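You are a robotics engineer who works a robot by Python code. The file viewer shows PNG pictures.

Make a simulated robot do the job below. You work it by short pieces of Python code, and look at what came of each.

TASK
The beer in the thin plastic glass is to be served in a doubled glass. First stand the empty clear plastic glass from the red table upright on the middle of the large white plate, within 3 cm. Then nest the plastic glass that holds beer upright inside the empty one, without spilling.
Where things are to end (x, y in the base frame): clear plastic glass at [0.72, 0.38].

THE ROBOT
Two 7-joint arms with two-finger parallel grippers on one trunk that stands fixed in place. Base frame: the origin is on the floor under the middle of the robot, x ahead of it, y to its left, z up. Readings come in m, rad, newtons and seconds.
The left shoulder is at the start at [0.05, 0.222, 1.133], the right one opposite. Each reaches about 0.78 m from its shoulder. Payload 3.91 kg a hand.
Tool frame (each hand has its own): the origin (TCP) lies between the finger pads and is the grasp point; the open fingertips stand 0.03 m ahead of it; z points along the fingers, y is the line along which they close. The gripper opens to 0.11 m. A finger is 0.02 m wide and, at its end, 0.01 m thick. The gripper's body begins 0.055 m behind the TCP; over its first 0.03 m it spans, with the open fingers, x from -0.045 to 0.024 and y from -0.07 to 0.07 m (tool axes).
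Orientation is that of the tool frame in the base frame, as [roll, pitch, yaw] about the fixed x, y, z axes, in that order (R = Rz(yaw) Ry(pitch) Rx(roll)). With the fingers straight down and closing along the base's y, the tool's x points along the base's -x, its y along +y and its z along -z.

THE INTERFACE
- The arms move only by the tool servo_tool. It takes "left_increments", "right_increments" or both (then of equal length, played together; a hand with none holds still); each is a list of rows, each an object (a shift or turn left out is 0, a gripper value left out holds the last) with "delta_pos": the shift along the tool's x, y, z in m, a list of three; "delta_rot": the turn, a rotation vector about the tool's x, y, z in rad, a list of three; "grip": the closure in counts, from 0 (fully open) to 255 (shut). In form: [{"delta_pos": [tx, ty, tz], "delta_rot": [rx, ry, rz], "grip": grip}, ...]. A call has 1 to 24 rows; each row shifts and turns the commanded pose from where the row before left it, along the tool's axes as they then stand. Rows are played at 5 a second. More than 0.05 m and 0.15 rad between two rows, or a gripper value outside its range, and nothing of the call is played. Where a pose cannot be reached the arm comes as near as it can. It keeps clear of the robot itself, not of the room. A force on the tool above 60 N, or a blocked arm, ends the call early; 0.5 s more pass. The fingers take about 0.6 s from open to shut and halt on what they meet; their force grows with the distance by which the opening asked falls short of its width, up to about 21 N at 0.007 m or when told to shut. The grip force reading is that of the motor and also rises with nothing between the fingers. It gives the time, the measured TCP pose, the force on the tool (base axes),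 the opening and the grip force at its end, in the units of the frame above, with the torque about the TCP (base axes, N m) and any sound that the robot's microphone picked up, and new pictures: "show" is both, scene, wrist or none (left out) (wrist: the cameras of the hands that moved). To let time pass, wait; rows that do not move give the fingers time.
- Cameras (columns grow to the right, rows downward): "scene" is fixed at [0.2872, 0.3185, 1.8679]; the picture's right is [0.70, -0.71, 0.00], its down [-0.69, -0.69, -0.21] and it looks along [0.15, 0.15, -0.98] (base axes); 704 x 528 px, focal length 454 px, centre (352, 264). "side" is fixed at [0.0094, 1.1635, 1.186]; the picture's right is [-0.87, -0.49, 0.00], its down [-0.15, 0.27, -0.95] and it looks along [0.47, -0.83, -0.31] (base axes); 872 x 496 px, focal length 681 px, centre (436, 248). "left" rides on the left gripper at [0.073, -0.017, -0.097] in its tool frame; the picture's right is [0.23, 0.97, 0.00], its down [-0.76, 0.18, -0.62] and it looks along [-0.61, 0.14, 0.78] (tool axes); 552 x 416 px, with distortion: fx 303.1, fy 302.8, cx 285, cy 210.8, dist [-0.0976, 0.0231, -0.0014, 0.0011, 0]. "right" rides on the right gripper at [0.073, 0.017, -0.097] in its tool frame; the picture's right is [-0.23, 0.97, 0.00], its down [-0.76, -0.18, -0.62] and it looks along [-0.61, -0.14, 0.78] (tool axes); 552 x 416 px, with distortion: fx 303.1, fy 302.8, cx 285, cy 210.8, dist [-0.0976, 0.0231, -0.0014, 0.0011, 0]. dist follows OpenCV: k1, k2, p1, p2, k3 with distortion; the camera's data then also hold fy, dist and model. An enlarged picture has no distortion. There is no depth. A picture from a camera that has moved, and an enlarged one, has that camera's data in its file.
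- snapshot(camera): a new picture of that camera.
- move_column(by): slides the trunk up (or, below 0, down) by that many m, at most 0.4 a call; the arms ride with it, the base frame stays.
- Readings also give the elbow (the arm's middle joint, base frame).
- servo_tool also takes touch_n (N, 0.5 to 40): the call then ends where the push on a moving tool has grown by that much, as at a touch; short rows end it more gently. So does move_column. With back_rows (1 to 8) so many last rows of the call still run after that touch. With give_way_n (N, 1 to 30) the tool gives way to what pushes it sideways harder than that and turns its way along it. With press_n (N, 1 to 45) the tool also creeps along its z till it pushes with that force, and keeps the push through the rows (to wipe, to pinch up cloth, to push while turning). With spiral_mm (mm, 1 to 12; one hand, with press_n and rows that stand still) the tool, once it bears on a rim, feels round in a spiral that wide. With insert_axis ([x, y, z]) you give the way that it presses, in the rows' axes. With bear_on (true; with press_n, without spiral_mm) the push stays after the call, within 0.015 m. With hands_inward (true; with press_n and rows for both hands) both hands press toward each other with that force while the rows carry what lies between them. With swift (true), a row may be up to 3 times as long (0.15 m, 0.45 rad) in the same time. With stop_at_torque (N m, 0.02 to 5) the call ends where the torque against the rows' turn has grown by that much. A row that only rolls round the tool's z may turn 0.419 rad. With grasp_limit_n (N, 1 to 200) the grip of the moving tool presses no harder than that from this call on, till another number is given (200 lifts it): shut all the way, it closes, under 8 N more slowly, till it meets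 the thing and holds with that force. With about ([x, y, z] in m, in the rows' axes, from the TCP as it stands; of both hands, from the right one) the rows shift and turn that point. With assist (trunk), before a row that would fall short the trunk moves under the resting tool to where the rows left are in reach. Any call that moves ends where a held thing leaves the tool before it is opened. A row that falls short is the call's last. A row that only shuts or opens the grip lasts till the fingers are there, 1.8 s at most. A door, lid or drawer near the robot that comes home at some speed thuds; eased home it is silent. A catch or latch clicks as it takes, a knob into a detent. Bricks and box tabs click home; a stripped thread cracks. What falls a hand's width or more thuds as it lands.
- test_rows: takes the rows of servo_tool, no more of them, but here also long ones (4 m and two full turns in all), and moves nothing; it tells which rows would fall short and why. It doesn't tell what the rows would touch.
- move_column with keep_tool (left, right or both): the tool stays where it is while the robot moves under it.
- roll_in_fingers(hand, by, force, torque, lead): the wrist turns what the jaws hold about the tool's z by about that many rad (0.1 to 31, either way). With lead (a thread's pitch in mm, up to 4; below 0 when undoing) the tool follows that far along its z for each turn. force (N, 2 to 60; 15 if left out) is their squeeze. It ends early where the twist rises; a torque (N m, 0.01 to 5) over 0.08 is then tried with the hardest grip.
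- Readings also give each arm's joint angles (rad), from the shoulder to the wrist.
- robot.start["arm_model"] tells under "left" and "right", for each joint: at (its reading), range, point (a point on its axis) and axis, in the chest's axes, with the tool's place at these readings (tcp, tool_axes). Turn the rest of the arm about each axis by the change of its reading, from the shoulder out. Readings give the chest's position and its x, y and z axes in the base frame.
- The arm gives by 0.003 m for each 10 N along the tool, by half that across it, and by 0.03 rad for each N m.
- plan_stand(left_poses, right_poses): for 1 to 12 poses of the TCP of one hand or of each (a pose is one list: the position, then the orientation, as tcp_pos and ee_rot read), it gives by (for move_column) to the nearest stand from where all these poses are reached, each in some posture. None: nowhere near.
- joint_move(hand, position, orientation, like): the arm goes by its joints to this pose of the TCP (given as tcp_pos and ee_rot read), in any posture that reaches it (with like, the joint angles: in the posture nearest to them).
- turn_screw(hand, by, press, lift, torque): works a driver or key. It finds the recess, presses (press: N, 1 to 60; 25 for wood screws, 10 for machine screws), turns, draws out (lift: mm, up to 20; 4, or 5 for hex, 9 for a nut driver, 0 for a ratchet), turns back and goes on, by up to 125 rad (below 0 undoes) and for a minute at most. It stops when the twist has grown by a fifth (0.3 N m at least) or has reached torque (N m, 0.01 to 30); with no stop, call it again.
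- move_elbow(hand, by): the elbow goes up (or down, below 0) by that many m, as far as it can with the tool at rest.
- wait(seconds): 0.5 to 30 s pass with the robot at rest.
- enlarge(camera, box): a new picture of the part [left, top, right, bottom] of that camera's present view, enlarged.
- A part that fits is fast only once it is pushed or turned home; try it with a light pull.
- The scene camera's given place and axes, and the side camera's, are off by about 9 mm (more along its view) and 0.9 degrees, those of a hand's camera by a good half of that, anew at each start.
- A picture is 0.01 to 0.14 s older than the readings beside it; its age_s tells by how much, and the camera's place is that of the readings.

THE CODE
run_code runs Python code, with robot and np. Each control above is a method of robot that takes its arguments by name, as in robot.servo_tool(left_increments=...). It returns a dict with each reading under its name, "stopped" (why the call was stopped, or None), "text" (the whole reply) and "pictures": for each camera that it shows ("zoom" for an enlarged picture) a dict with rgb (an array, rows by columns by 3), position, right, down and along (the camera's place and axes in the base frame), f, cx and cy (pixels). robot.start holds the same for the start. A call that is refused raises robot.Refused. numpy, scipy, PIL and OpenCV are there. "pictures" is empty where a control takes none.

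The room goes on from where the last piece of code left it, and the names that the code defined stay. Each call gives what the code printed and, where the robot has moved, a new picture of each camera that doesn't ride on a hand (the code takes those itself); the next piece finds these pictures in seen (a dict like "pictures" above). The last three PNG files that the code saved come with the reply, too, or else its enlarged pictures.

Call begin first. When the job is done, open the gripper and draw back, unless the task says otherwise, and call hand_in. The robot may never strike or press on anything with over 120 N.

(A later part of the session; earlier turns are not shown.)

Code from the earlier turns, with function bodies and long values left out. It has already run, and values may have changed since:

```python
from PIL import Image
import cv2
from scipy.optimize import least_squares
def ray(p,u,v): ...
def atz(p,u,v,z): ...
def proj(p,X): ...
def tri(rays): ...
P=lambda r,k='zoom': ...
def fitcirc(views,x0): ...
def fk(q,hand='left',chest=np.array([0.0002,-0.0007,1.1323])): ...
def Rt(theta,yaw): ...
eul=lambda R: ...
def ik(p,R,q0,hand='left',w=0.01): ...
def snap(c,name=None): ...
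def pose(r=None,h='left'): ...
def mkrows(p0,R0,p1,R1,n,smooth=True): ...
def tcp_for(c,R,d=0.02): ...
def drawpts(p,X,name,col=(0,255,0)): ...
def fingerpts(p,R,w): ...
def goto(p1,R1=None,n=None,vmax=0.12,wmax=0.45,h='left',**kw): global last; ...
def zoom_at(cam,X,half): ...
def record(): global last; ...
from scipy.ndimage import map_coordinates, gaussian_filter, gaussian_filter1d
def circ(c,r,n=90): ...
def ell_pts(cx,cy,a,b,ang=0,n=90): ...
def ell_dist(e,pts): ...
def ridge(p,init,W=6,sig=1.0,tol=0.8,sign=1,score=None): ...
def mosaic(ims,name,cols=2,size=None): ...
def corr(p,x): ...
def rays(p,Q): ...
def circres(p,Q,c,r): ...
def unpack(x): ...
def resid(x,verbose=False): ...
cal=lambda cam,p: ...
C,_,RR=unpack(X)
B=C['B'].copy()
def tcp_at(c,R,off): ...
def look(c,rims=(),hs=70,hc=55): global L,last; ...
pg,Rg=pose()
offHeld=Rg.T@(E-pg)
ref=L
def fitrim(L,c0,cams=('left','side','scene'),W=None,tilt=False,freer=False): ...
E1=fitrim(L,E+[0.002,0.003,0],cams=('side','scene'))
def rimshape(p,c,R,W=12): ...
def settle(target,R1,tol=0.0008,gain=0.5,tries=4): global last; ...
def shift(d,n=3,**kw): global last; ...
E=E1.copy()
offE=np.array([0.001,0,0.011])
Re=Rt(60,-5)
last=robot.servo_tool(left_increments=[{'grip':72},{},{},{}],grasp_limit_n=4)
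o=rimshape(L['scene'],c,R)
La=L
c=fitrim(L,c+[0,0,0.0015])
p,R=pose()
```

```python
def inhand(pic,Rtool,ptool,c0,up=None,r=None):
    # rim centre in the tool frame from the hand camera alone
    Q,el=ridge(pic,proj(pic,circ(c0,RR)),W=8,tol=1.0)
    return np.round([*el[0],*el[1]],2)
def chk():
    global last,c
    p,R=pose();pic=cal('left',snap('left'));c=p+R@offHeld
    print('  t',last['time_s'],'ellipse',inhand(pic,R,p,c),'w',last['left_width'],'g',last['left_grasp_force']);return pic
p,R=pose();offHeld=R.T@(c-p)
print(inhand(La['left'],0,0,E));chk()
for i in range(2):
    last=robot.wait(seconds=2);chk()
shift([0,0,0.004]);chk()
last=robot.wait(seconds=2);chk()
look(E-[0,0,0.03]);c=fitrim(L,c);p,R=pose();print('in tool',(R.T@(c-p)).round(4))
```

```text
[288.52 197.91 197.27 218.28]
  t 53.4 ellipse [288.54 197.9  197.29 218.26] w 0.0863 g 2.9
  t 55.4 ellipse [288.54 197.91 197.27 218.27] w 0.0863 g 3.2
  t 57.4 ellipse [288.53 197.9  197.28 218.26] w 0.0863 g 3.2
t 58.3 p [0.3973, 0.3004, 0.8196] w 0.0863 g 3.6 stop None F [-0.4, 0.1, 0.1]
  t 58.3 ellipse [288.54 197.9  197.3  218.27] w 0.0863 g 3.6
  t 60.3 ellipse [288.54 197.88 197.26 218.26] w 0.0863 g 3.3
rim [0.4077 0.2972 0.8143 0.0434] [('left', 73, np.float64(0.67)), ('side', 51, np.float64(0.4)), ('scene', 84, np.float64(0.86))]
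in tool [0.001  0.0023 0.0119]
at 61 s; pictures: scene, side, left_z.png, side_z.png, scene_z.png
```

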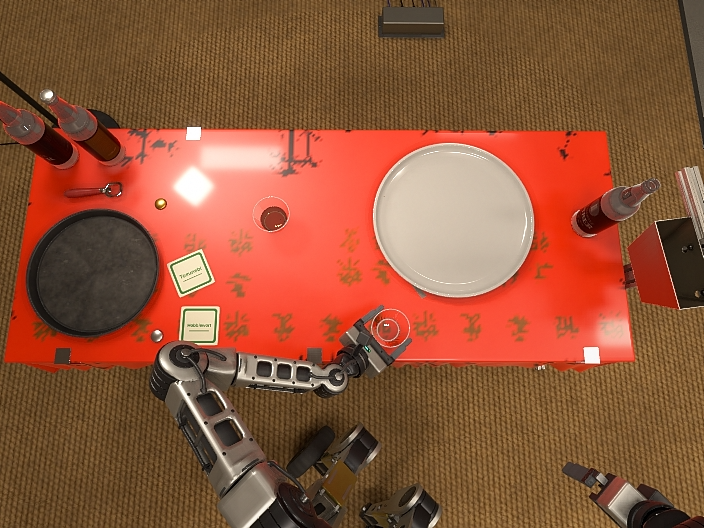

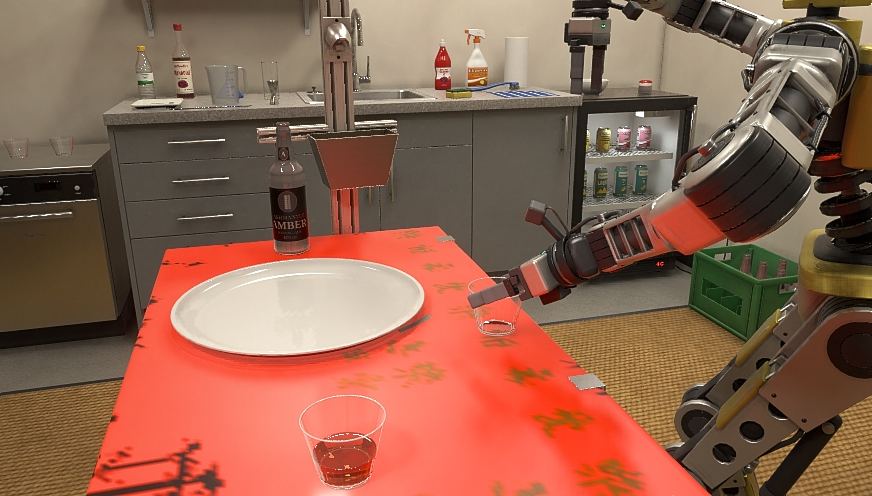

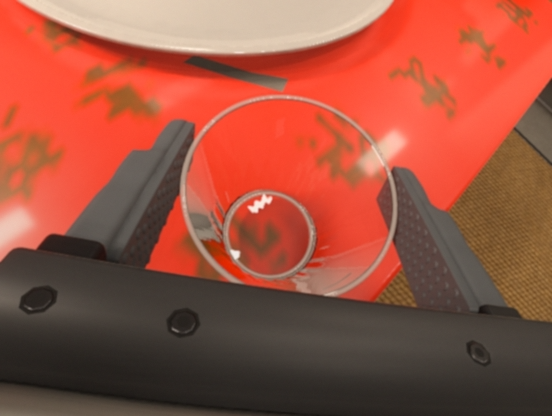

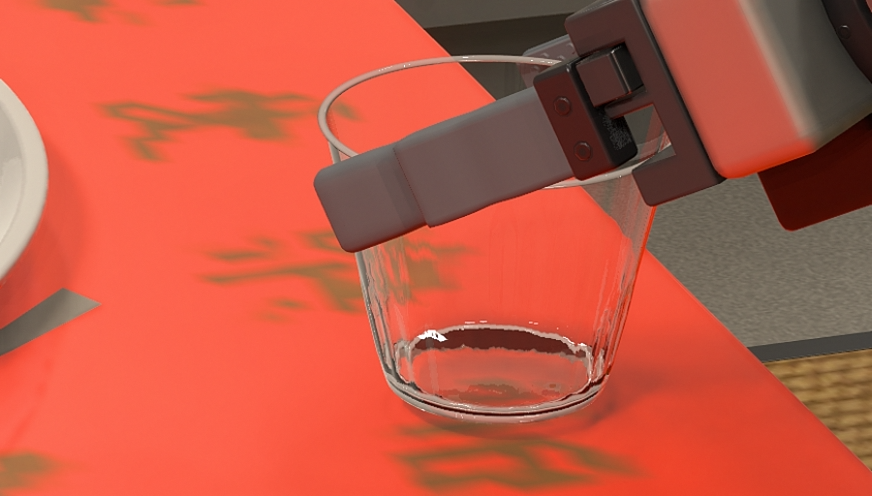

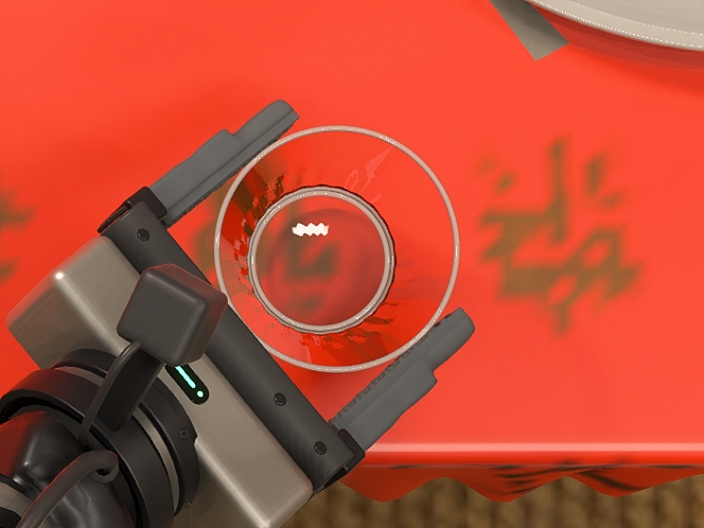

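```python
offHeld=np.array([0.001,0.0008,0.0113])
def ok():
    return last['stopped'] is None and last['left_width']>0.084
for d in ([0.008,0.003,0.003],[0.008,0.003,0.008],[0.008,0.003,0.012],[0.008,0.003,0.014]):
    shift(d,n=6);chk()
    if not ok():break
p,R=pose();c=p+R@offHeld;print(c)
look(c-[0,0,0.03],rims=[c])
```

```text
t 62.3 p [0.4055, 0.303, 0.8216] w 0.0863 g 2.9 stop None F [0.1, -0.5, 0.1]
  t 62.3 ellipse [288.51 198.   197.32 218.34] w 0.0863 g 2.9
t 63.9 p [0.4146, 0.3059, 0.831] w 0.0863 g 3.5 stop None F [0.1, 0.2, -0.2]
  t 63.9 ellipse [288.52 197.9  197.35 218.25] w 0.0863 g 3.5
t 65.4 p [0.4226, 0.307, 0.841] w 0.0863 g 3.1 stop None F [0.0, 0.7, 0.6]
  t 65.4 ellipse [288.53 197.99 197.25 218.22] w 0.0863 g 3.1
t 66.9 p [0.4307, 0.312, 0.8565] w 0.0863 g 2.9 stop None F [-0.5, 0.6, -0.5]
  t 66.9 ellipse [288.52 197.98 197.48 218.34] w 0.0863 g 2.9
[0.44088719 0.31032627 0.85173033]
at 67 s; pictures: scene, side, left_z.png, side_z.png, scene_z.png
```

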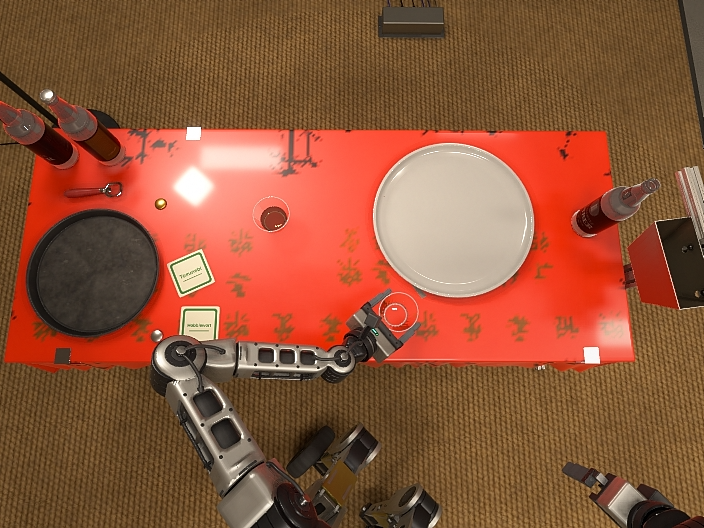

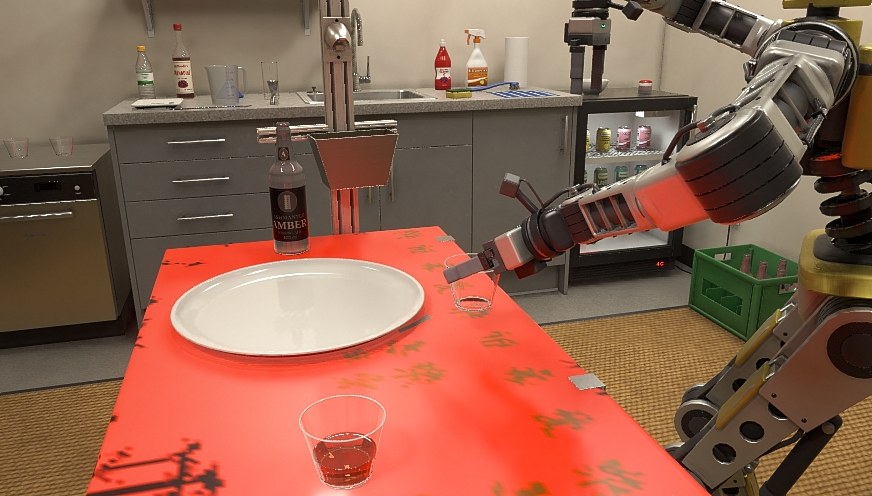

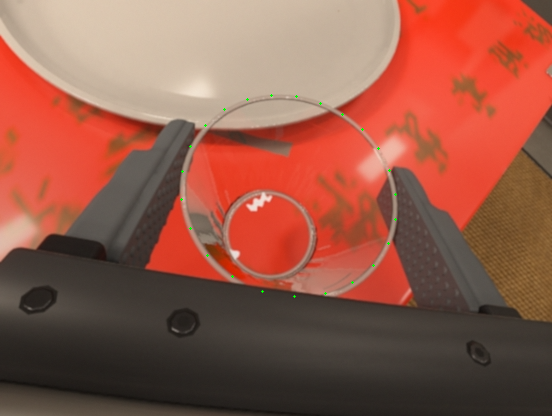

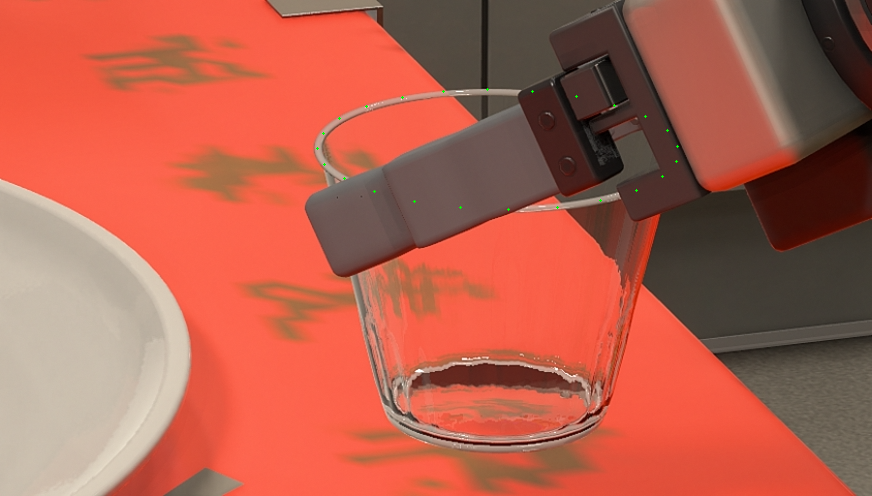

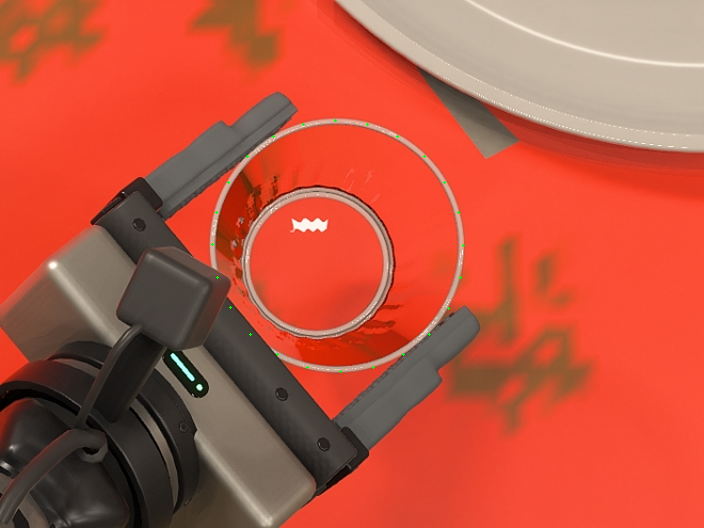

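```python
PC=np.array([0.724,0.378]);Rp=Rt(60,10);Rm=Rt(60,3)
p0,R0=pose()
a=tcp_at([0.58,0.345,0.854],Rm,offHeld);b=tcp_at([*PC,0.850],Rp,offHeld);d=tcp_at([*PC,0.808],Rp,offHeld)
t=robot.test_rows(left_increments=mkrows(p0,R0,a,Rm,8,False)+mkrows(a,Rm,b,Rp,8,False)+mkrows(b,Rp,d,Rp,4,False))['text'];print(t)
if 'every row' in t:
    goto(a,Rm,vmax=0.06);chk()
    if ok(): goto(b,Rp,vmax=0.06)
    p,R=pose();c=p+R@offHeld;print(c)
    look(c-[0,0,0.04],rims=[c]);print(last['text'])
```

```text
every row is in reach
err mm [-1.1 -0.9 -0.4] rot [-0.003  0.001  0.001] stop None F [0.0, 0.0, 0.4] w 0.0863 g 3.3 elbow [0.1527, 0.4721, 1.0038]
  t 71.6 ellipse [287.9  200.12 191.1  217.9 ] w 0.0863 g 3.3
err mm [ 0.6  0.4 -0.8] rot [-0.002 -0.001  0.003] stop None F [0.7, -0.5, 0.3] w 0.0863 g 3.4 elbow [0.2693, 0.3776, 1.0025]
[0.72457093 0.37842403 0.84922618]
time_s: 76.4
left_tcp_pos: [0.7141, 0.3774, 0.8537]
left_ee_rot: [3.139, -1.048, 0.18]
left_wrist_force: [-0.3, 1.1, -0.2]
left_mean force: [-0.03, 0.2, -0.19]
left_torque: [0.0, -0.01, 0.01]
left_width: 0.0863
left_grasp_force: 3.3
left_joint angles: [1.009, 0.609, -1.038, 0.866, 0.433, -0.487, -2.346]
left_elbow: [0.27, 0.3789, 0.9992]
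right_tcp_pos: [0.4167, -0.1165, 1.0996]
right_ee_rot: [3.14, 0.005, 3.142]
right_wrist_force: [-0.4, -0.6, -0.5]
right_mean force: [0.05, -0.24, -0.03]
right_torque: [0.0, 0.02, -0.03]
right_width: 0.1098
right_grasp_force: 0.1
right_joint angles: [1.925, 0.579, -1.497, 1.714, -1.234, 1.784, -1.96]
right_elbow: [0.2931, -0.3684, 1.2222]
trunk travel left (down, up): [-0.372, 0.111]
chest position: [-0.0004, -0.0001, 1.1294]
chest axes: [[1.0, 0.0, 0.0], [0.0, 1.0, 0.0], [0.0, 0.0, 1.0]]
at 76 s; pictures: scene, side, left_z.png, side_z.png, scene_z.png
```

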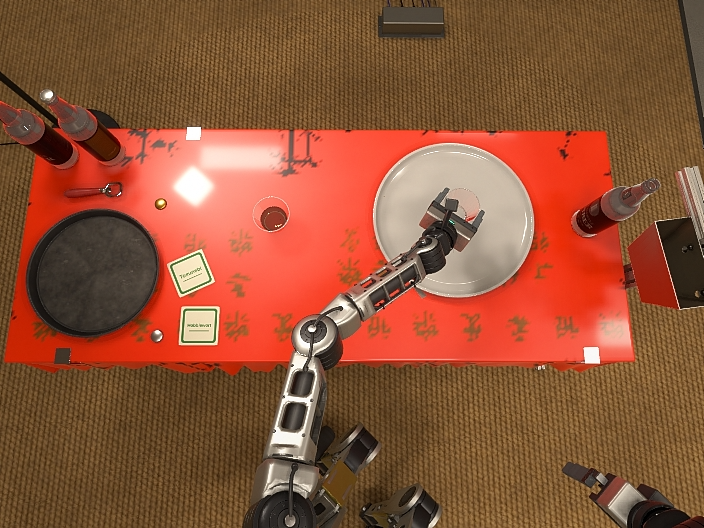

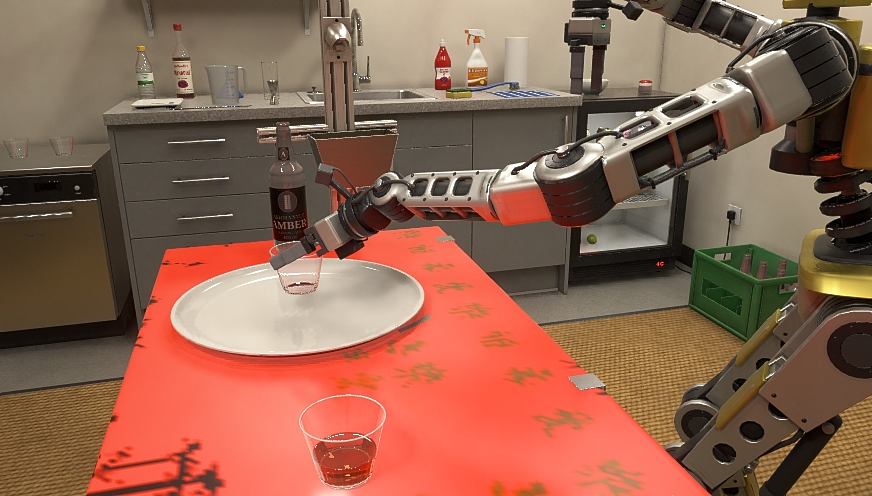

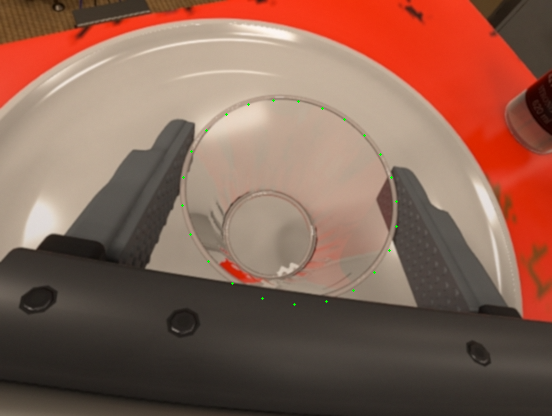

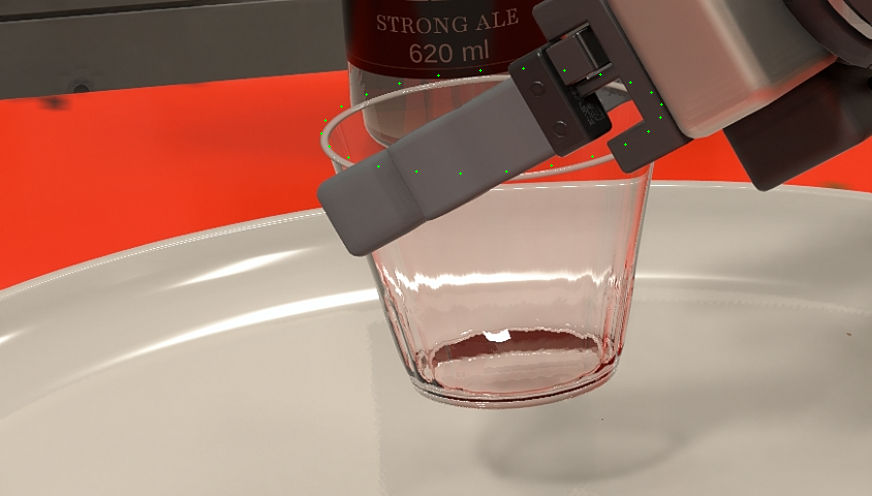

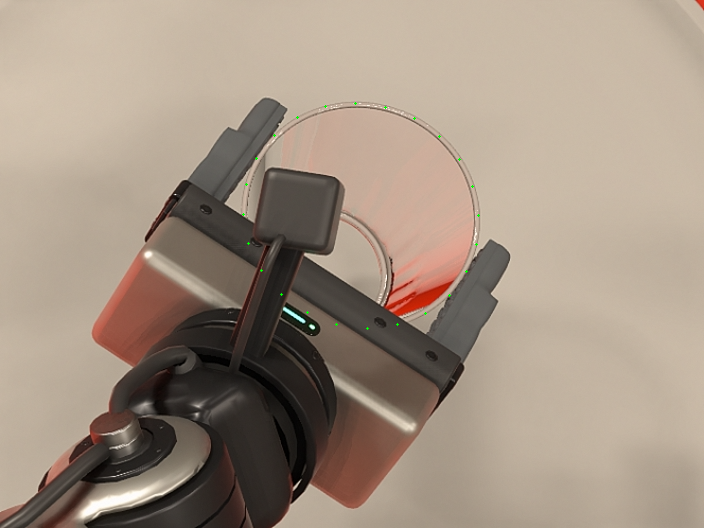

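```python
goto(tcp_at([*PC,0.826],Rp,offHeld),Rp,vmax=0.025)
base=snap('left')['rgb'].astype(float)
def meanF(s=1.0):
    global last
    last=robot.wait(seconds=s);return np.array(last['left_mean force'])
F0=meanF();print(F0)
for i in range(12):
    shift([0,0,-0.0015],n=2,touch_n=3);st=last['stopped'];F=meanF(0.8);p,R=pose();c=p+R@offHeld
    print('   rim z',c[2].round(4),'F',F)
    if st or F[2]-F0[2]>0.8: break
look(c-[0,0,0.04],rims=[c],hs=55)
```

```text
err mm [0.3 1.2 0.2] rot [-0.001 -0.001  0.003] stop None F [0.7, -0.2, 0.1] w 0.0863 g 3.4 elbow [0.2741, 0.3691, 0.9942]
[ 0.17 -0.06 -0.03]
t 80.1 p [0.7128, 0.3763, 0.8309] w 0.0863 g 3.7 stop None F [-0.4, -0.4, -0.7]
   rim z 0.8265 F [-0.24  0.19 -0.2 ]
t 81.8 p [0.7148, 0.3776, 0.8295] w 0.0863 g 3.0 stop None F [0.3, 0.1, -0.5]
   rim z 0.8246 F [ 0.09 -0.05 -0.1 ]
t 83.3 p [0.7145, 0.3778, 0.8284] w 0.0863 g 3.4 stop None F [-0.4, 1.3, 0.8]
   rim z 0.8238 F [-0.17  0.06 -0.05]
t 84.9 p [0.7137, 0.3775, 0.8252] w 0.0863 g 3.2 stop None F [0.1, 0.4, 0.7]
   rim z 0.8203 F [ 0.07 -0.04 -0.34]
t 86.6 p [0.7139, 0.3764, 0.8256] w 0.0863 g 3.7 stop None F [-0.9, 0.7, 0.0]
   rim z 0.8206 F [-0.07  0.04 -0.23]
t 88.1 p [0.7144, 0.3757, 0.8233] w 0.0863 g 3.2 stop None F [0.7, -0.3, 0.3]
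   rim z 0.8187 F [-0.31 -0.01  0.19]
t 89.7 p [0.7153, 0.377, 0.8232] w 0.0863 g 3.6 stop None F [1.0, 0.2, -0.1]
   rim z 0.8183 F [0.15 0.2  0.  ]
t 91.3 p [0.716, 0.3787, 0.8219] w 0.0863 g 3.4 stop None F [-0.7, 0.7, -0.7]
   rim z 0.8173 F [ 0.19 -0.22 -0.13]
t 92.9 p [0.7154, 0.378, 0.8194] w 0.0863 g 3.0 stop None F [0.7, -0.3, -0.6]
   rim z 0.8145 F [ 0.03 -0.11  0.08]
t 94.8 p [0.7151, 0.3774, 0.8185] w 0.0863 g 3.8 stop None F [0.3, 0.1, 0.0]
   rim z 0.8139 F [0.21 0.38 0.15]
t 96.5 p [0.7153, 0.3773, 0.818] w 0.0863 g 3.3 stop None F [-0.8, 0.0, 1.1]
   rim z 0.8129 F [-0.02 -0.06  2.29]
at 98 s; pictures: scene, side, left_z.png, side_z.png, scene_z.png
```

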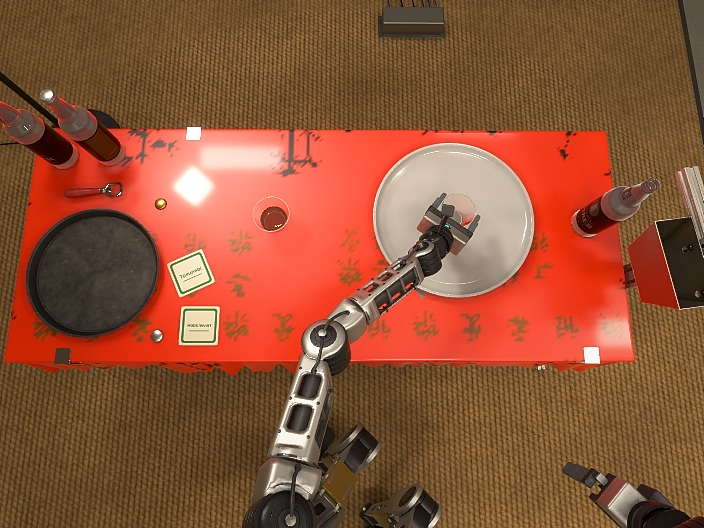

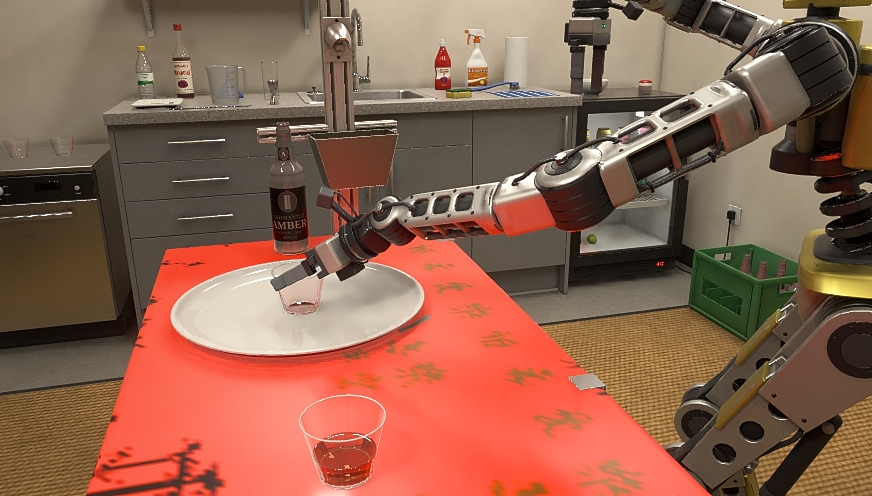

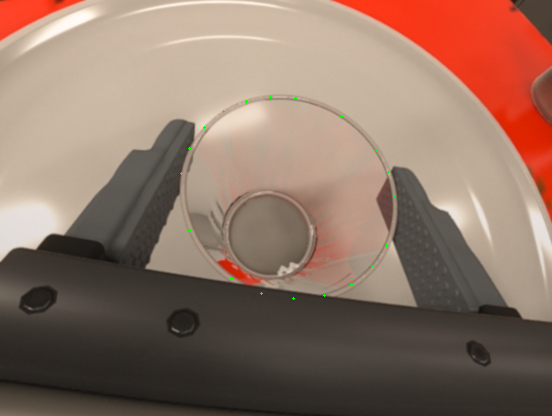

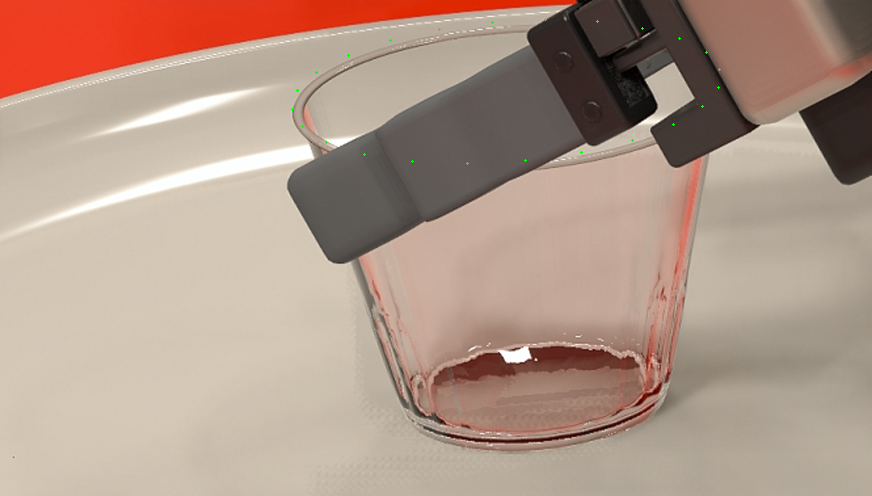

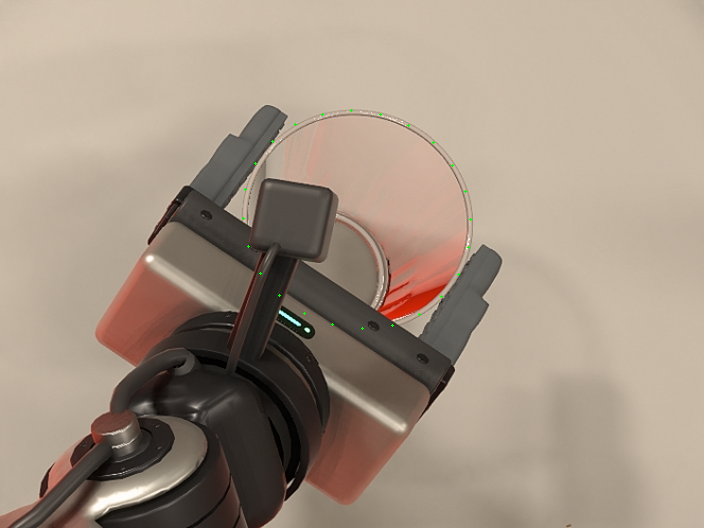

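```python
last=robot.servo_tool(left_increments=[{'grip':40},{'grip':25},{'grip':10},{'grip':0},{},{}]);print(last['left_width'],last['left_wrist_force'],last['stopped'])
P1=c.copy()
look(P1-[0,0,0.03],hs=55);Lrel=L
if last['left_width']>0.105:
    p,R=pose();goto(p+[-0.012,-0.002,0.035],Rp,vmax=0.04)
    p,R=pose();goto(p+[-0.035,-0.006,0.03],Rp,vmax=0.06)
look(P1-[0,0,0.03],rims=[P1],hs=55)
```

```text
0.11 [0.7, -0.1, 0.0] None
err mm [ 0.7 -0.6 -0.9] rot [ 0.002 -0.     0.005] stop None F [0.4, 0.1, -0.2] w 0.11 g 0.0 elbow [0.2594, 0.3884, 0.9985]
err mm [0.9 1.5 0.3] rot [ 0.002 -0.     0.005] stop None F [0.1, 0.5, 0.1] w 0.11 g 0.1 elbow [0.2285, 0.4226, 1.005]
at 104 s; pictures: scene, side, left_z.png, side_z.png, scene_z.png
```

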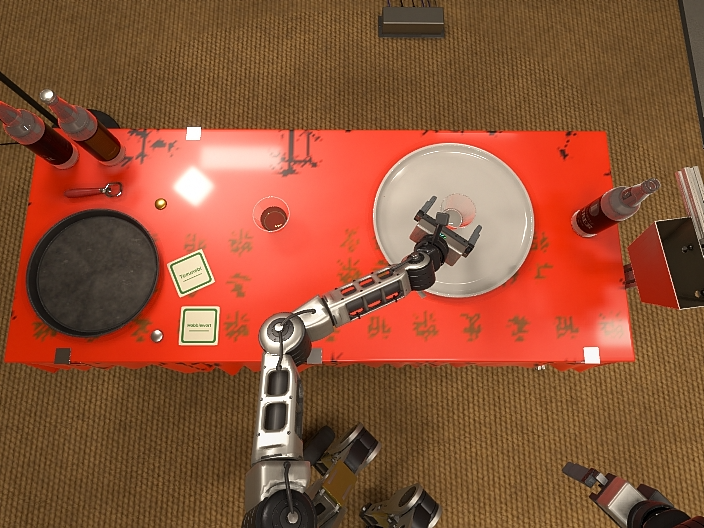

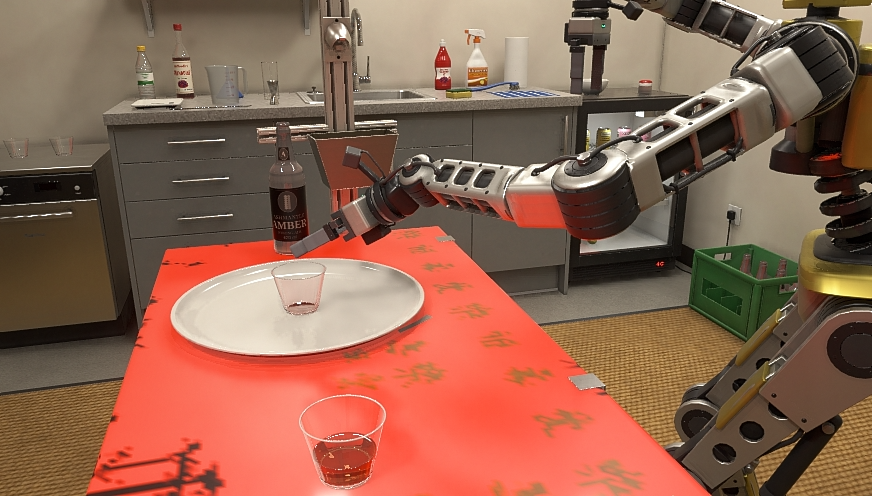

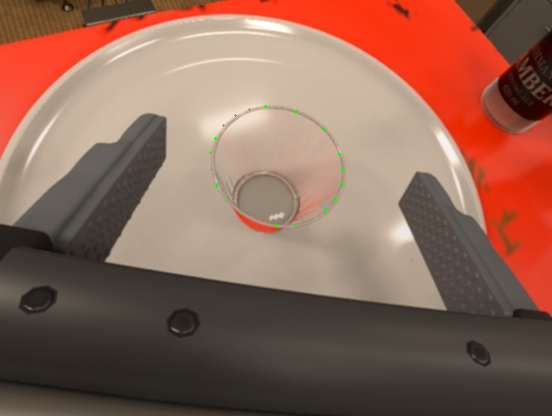

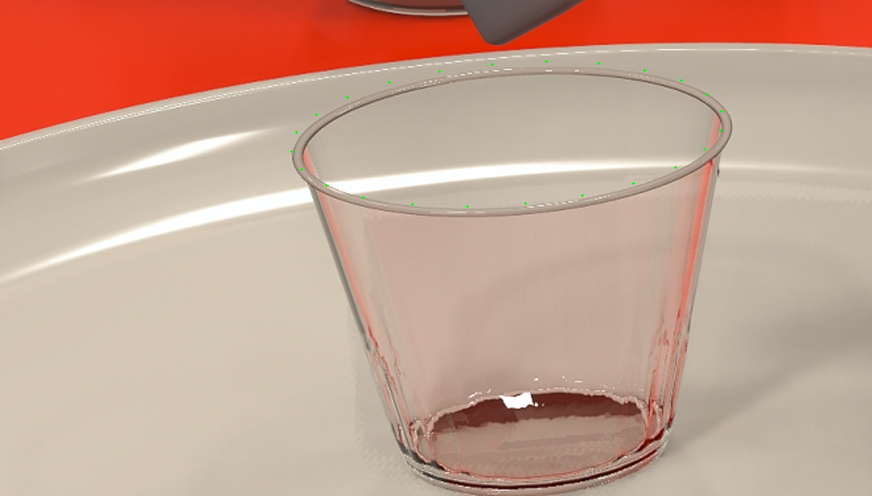

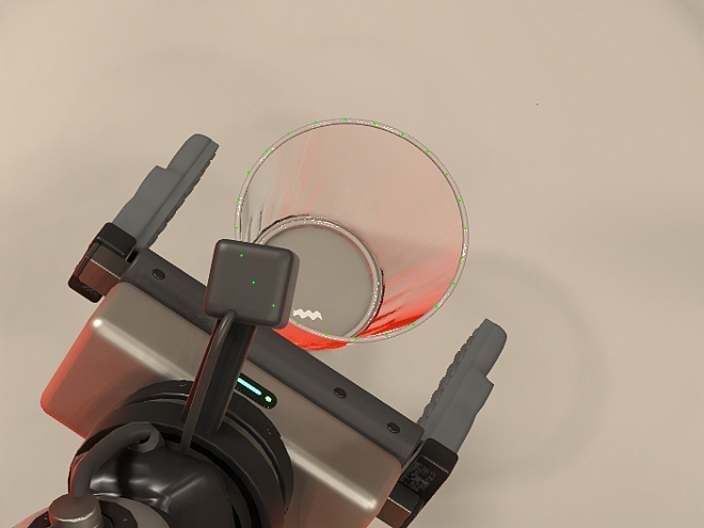

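```python
Lp=L
pts=np.array([atz(Lp['left'],u,v,0.761) for u,v in [(0,152),(60,67),(130,28),(230,15),(330,38),(410,92),(460,160),(486,228)]])
s_=least_squares(lambda x:np.hypot(pts[:,0]-x[0],pts[:,1]-x[1])-x[2],[0.72,0.38,0.2]);print('plate by hand cam',s_.x.round(4),'glass',P1.round(4))
TH=68;Rb=Rt(TH,42);Rn=Rt(TH,10);offB=np.array([-0.001,0,0.011])
p,R=pose();goto(p+[-0.03,0.0,0.04],Rt(64,12),vmax=0.08)
f=np.array([np.cos(np.radians(42)),np.sin(np.radians(42)),0])
goto(tcp_at(B-0.035*f+[0,0,0.10],Rb,offB),Rb,vmax=0.14)
goto(tcp_at(B-0.035*f+[0,0,0.05],Rb,offB),Rb,vmax=0.06)
look(B-[0,0,0.02],rims=[B],hs=110);B1=fitrim(L,B);B1l=fitrim(L,B,cams=('left',));print(last['left_joint angles'])
```

```text
plate by hand cam [0.7212 0.3796 0.2086] glass [0.7256 0.3787 0.8129]
err mm [-0.1  0.4 -1.1] rot [-0.005  0.003 -0.008] stop None F [0.7, -0.9, 0.6] w 0.11 g 0.2 elbow [0.2021, 0.4435, 1.0061]
err mm [-2.2 -0.1 -0.2] rot [-0.    -0.002  0.003] stop None F [0.2, -0.6, 0.3] w 0.11 g 0.0 elbow [0.0397, 0.5134, 1.195]
err mm [ 1.5 -0.3  1.1] rot [ 0.    -0.001  0.003] stop None F [-0.2, 0.8, 0.3] w 0.11 g 0.1 elbow [0.0512, 0.5199, 1.1535]
rim [0.4009 0.6898 0.8079 0.0434] [('left', 90, np.float64(0.84)), ('side', 77, np.float64(0.3)), ('scene', 90, np.float64(0.28))]
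rim [0.4018 0.6896 0.8088 0.0434] [('left', 90, np.float64(0.05))]
[0.276, 1.709, -1.147, 1.691, -0.379, -0.752, -0.674]
at 113 s; pictures: scene, side, left_z.png, side_z.png, scene_z.png
```

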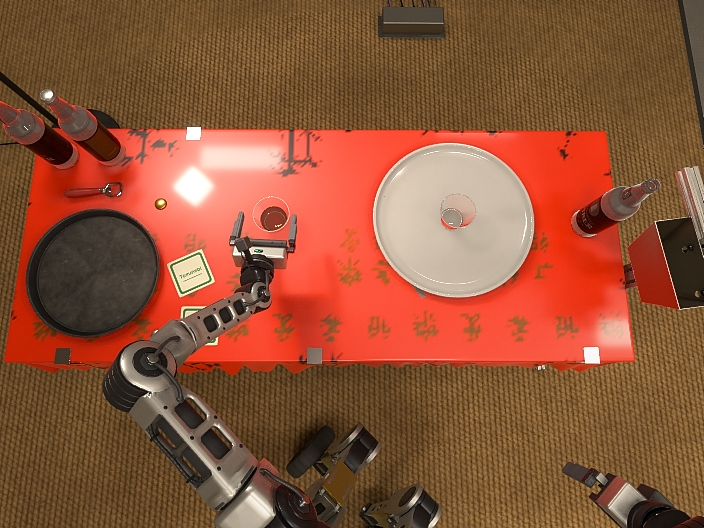

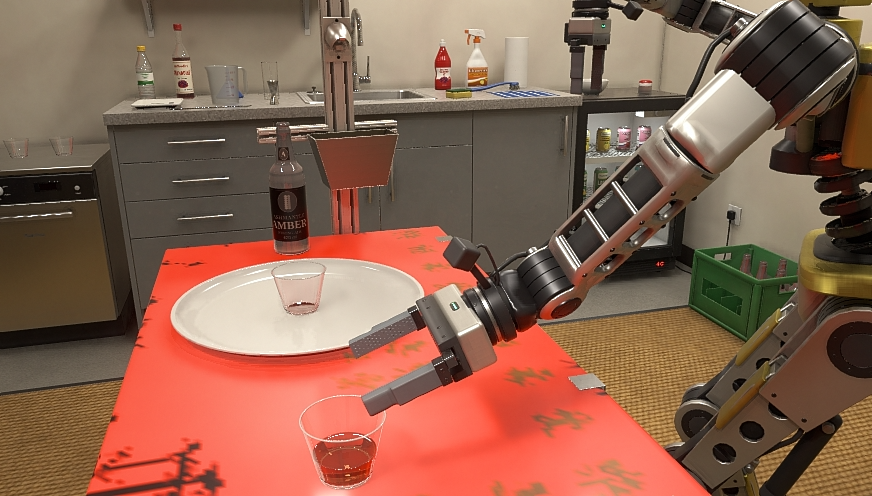

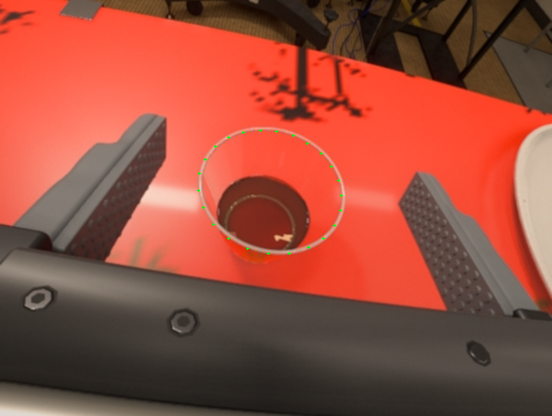

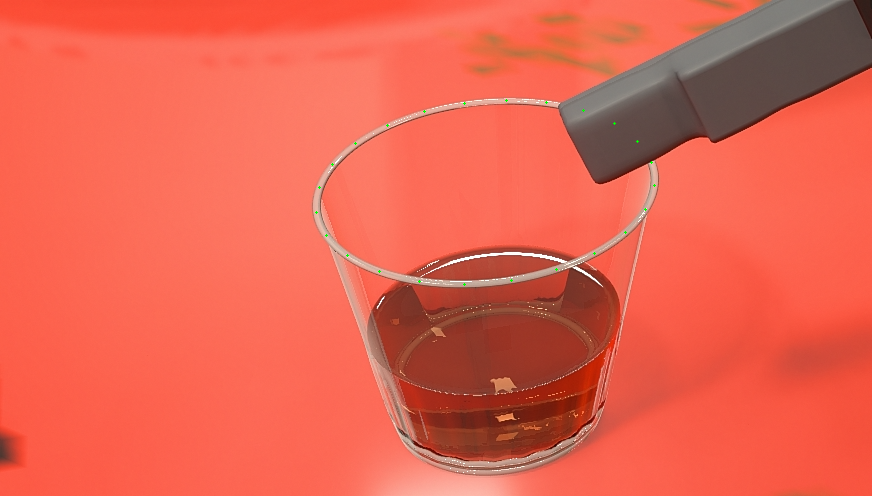

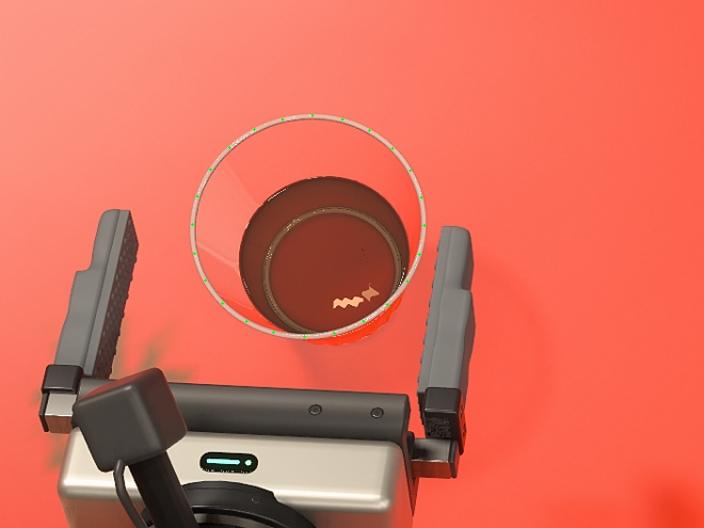

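```python
B=np.array([0.4012,0.6897,0.808])
goto(tcp_at(B-0.008*f+[0,0,0.022],Rb,offB),Rb,vmax=0.05)
goto(tcp_at(B,Rb,offB),Rb,vmax=0.03);settle(tcp_at(B,Rb,offB),Rb)
last=robot.servo_tool(left_increments=[{'grip':15},{'grip':30},{}],grasp_limit_n=5)
look(B-[0,0,0.02],rims=[B],hs=110);cl=fitrim(L,B,cams=('left',));p,R=pose();print('in tool (hand cam)',(R.T@(cl-p)).round(4),'nominal',(R.T@(B-p)).round(4))
w1=tcp_at(B+[0,0,0.04],Rb,offB);Rw=Rt(TH,25);w2=tcp_at([0.575,0.525,0.87],Rw,offB);Rw3=Rt(TH,18);w3=tcp_at([0.64,0.46,0.90],Rw3,offB);w4=tcp_at([*P1[:2],0.90],Rn,offB);w5=tcp_at([*P1[:2],0.816],Rn,offB)
print(robot.test_rows(left_increments=mkrows(p,R,w1,Rb,2,False)+mkrows(w1,Rb,w2,Rw,8,False)+mkrows(w2,Rw,w3,Rw3,4,False)+mkrows(w3,Rw3,w4,Rn,5,False)+mkrows(w4,Rn,w5,Rn,5,False))['text'])
```

```text
err mm [-1.9 -1.  -0.3] rot [-0.    -0.002  0.002] stop None F [-0.5, 0.8, -0.5] w 0.11 g 0.1 elbow [0.0672, 0.5191, 1.1172]
err mm [-0.2  0.7 -1.1] rot [-0.002  0.006 -0.001] stop None F [0.0, 0.8, -0.2] w 0.11 g 0.2 elbow [0.0676, 0.5164, 1.095]
settled err [-0.6  0.5  0.1]
rim [0.4011 0.6905 0.8088 0.0434] [('left', 77, np.float64(0.05))]
in tool (hand cam) [-0.0001  0.0001  0.0113] nominal [-0.0009  0.0007  0.0111]
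every row is in reach
at 121 s; pictures: scene, side, left_z.png, side_z.png, scene_z.png
```

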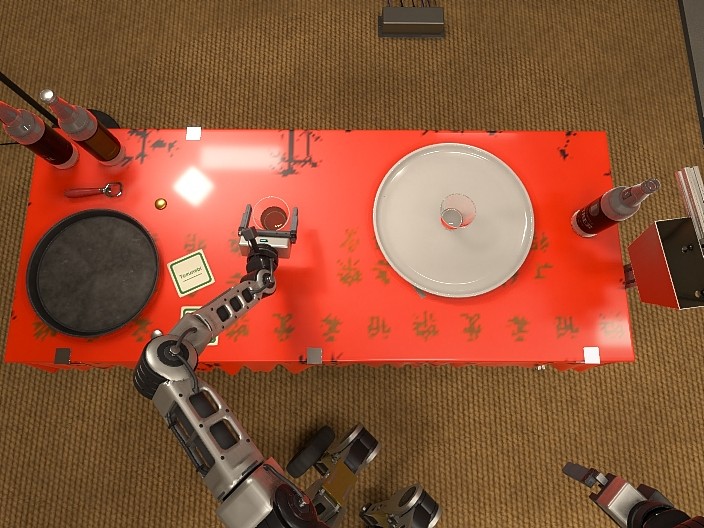

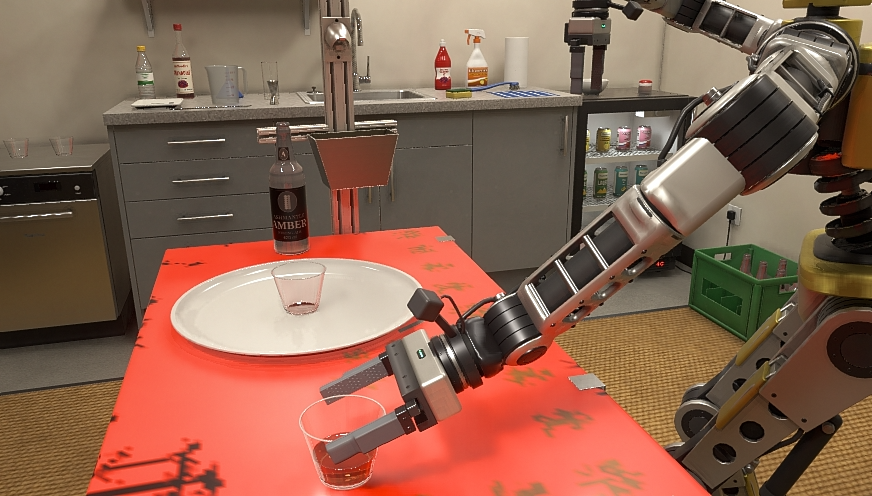

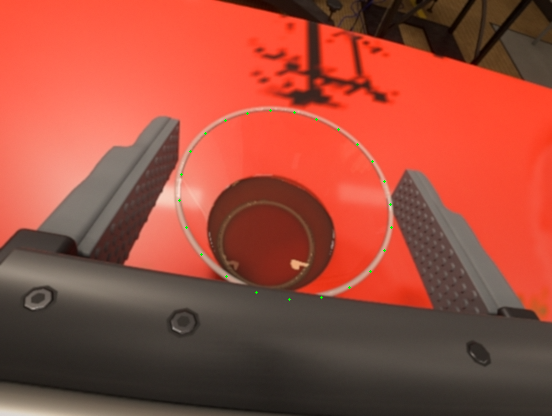

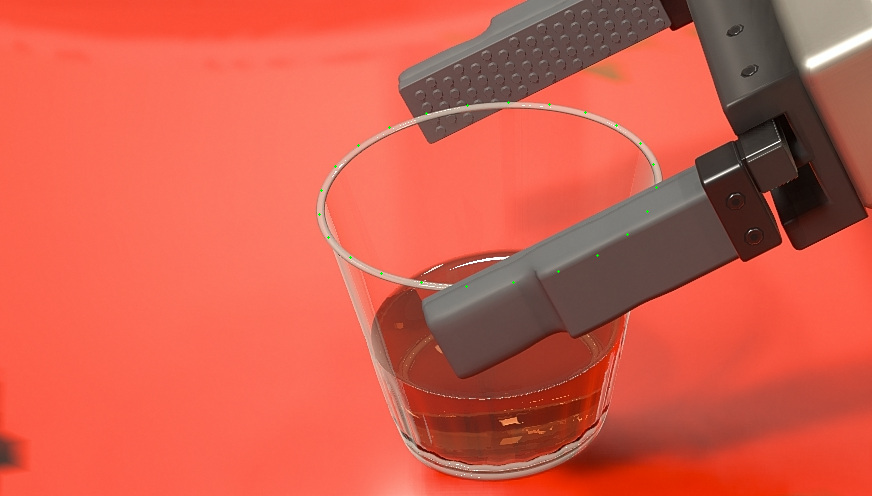

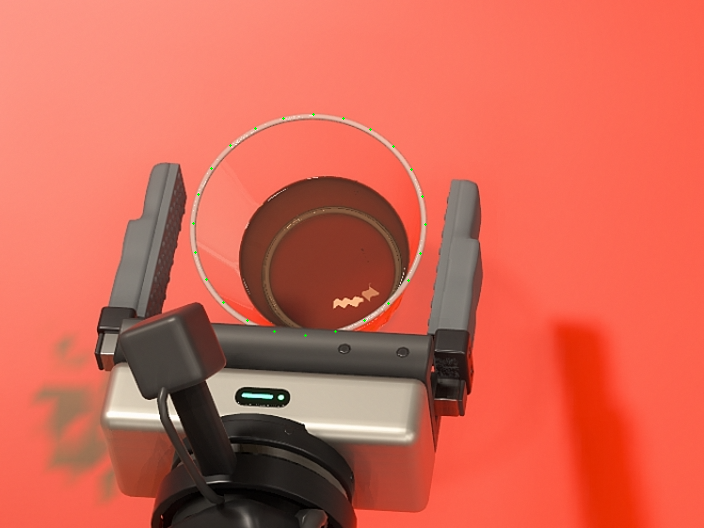

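```python
F0=meanF(2);print('F0',F0)
last=robot.servo_tool(left_increments=[{'grip':72},{},{},{}],grasp_limit_n=4.5);print(last['left_width'],last['left_grasp_force'],last['stopped'])
look(B-[0,0,0.02],hs=110);La=L;c=fitrim(L,B);p,R=pose();offHeld=R.T@(c-p);print('in tool',offHeld.round(4))
o=rimshape(L['scene'],c,R);print((o[:12]+o[12:]).round(1));chk()
if ok():
    shift([0,0,0.0035],n=4);chk()
    print(meanF(3));chk()
look(B-[0,0,0.02],hs=110);c=fitrim(L,c)
mosaic([La['side']['rgb'],L['side']['rgb']],'side_z.png')
```

```text
F0 [-0.04  0.01  0.03]
0.0876 3.4 None
rim [0.4016 0.6892 0.8078 0.0434] [('left', 79, np.float64(0.62)), ('side', 63, np.float64(0.4)), ('scene', 79, np.float64(0.55))]
in tool [-0.0012  0.0014  0.0112]
[85.6 85.7 85.9 86.2 86.5 89.5 87.9 89.5 86.4 86.  85.7 85.5]
  t 125.2 ellipse [287.02 203.18 182.21 216.26] w 0.0876 g 3.5
t 126.3 p [0.3922, 0.6844, 0.8175] w 0.0876 g 2.8 stop None F [-0.4, -0.1, -0.9]
  t 126.3 ellipse [287.01 203.2  182.29 216.2 ] w 0.0876 g 2.8
[ 0.   -0.03 -0.82]
  t 129.3 ellipse [287.01 203.24 182.38 216.18] w 0.0876 g 2.8
rim [0.4009 0.6902 0.8108 0.0434] [('left', 79, np.float64(0.66)), ('side', 62, np.float64(0.32)), ('scene', 79, np.float64(0.5))]
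at 130 s; pictures: scene, side, left_z.png, scene_z.png, side_z.png
```

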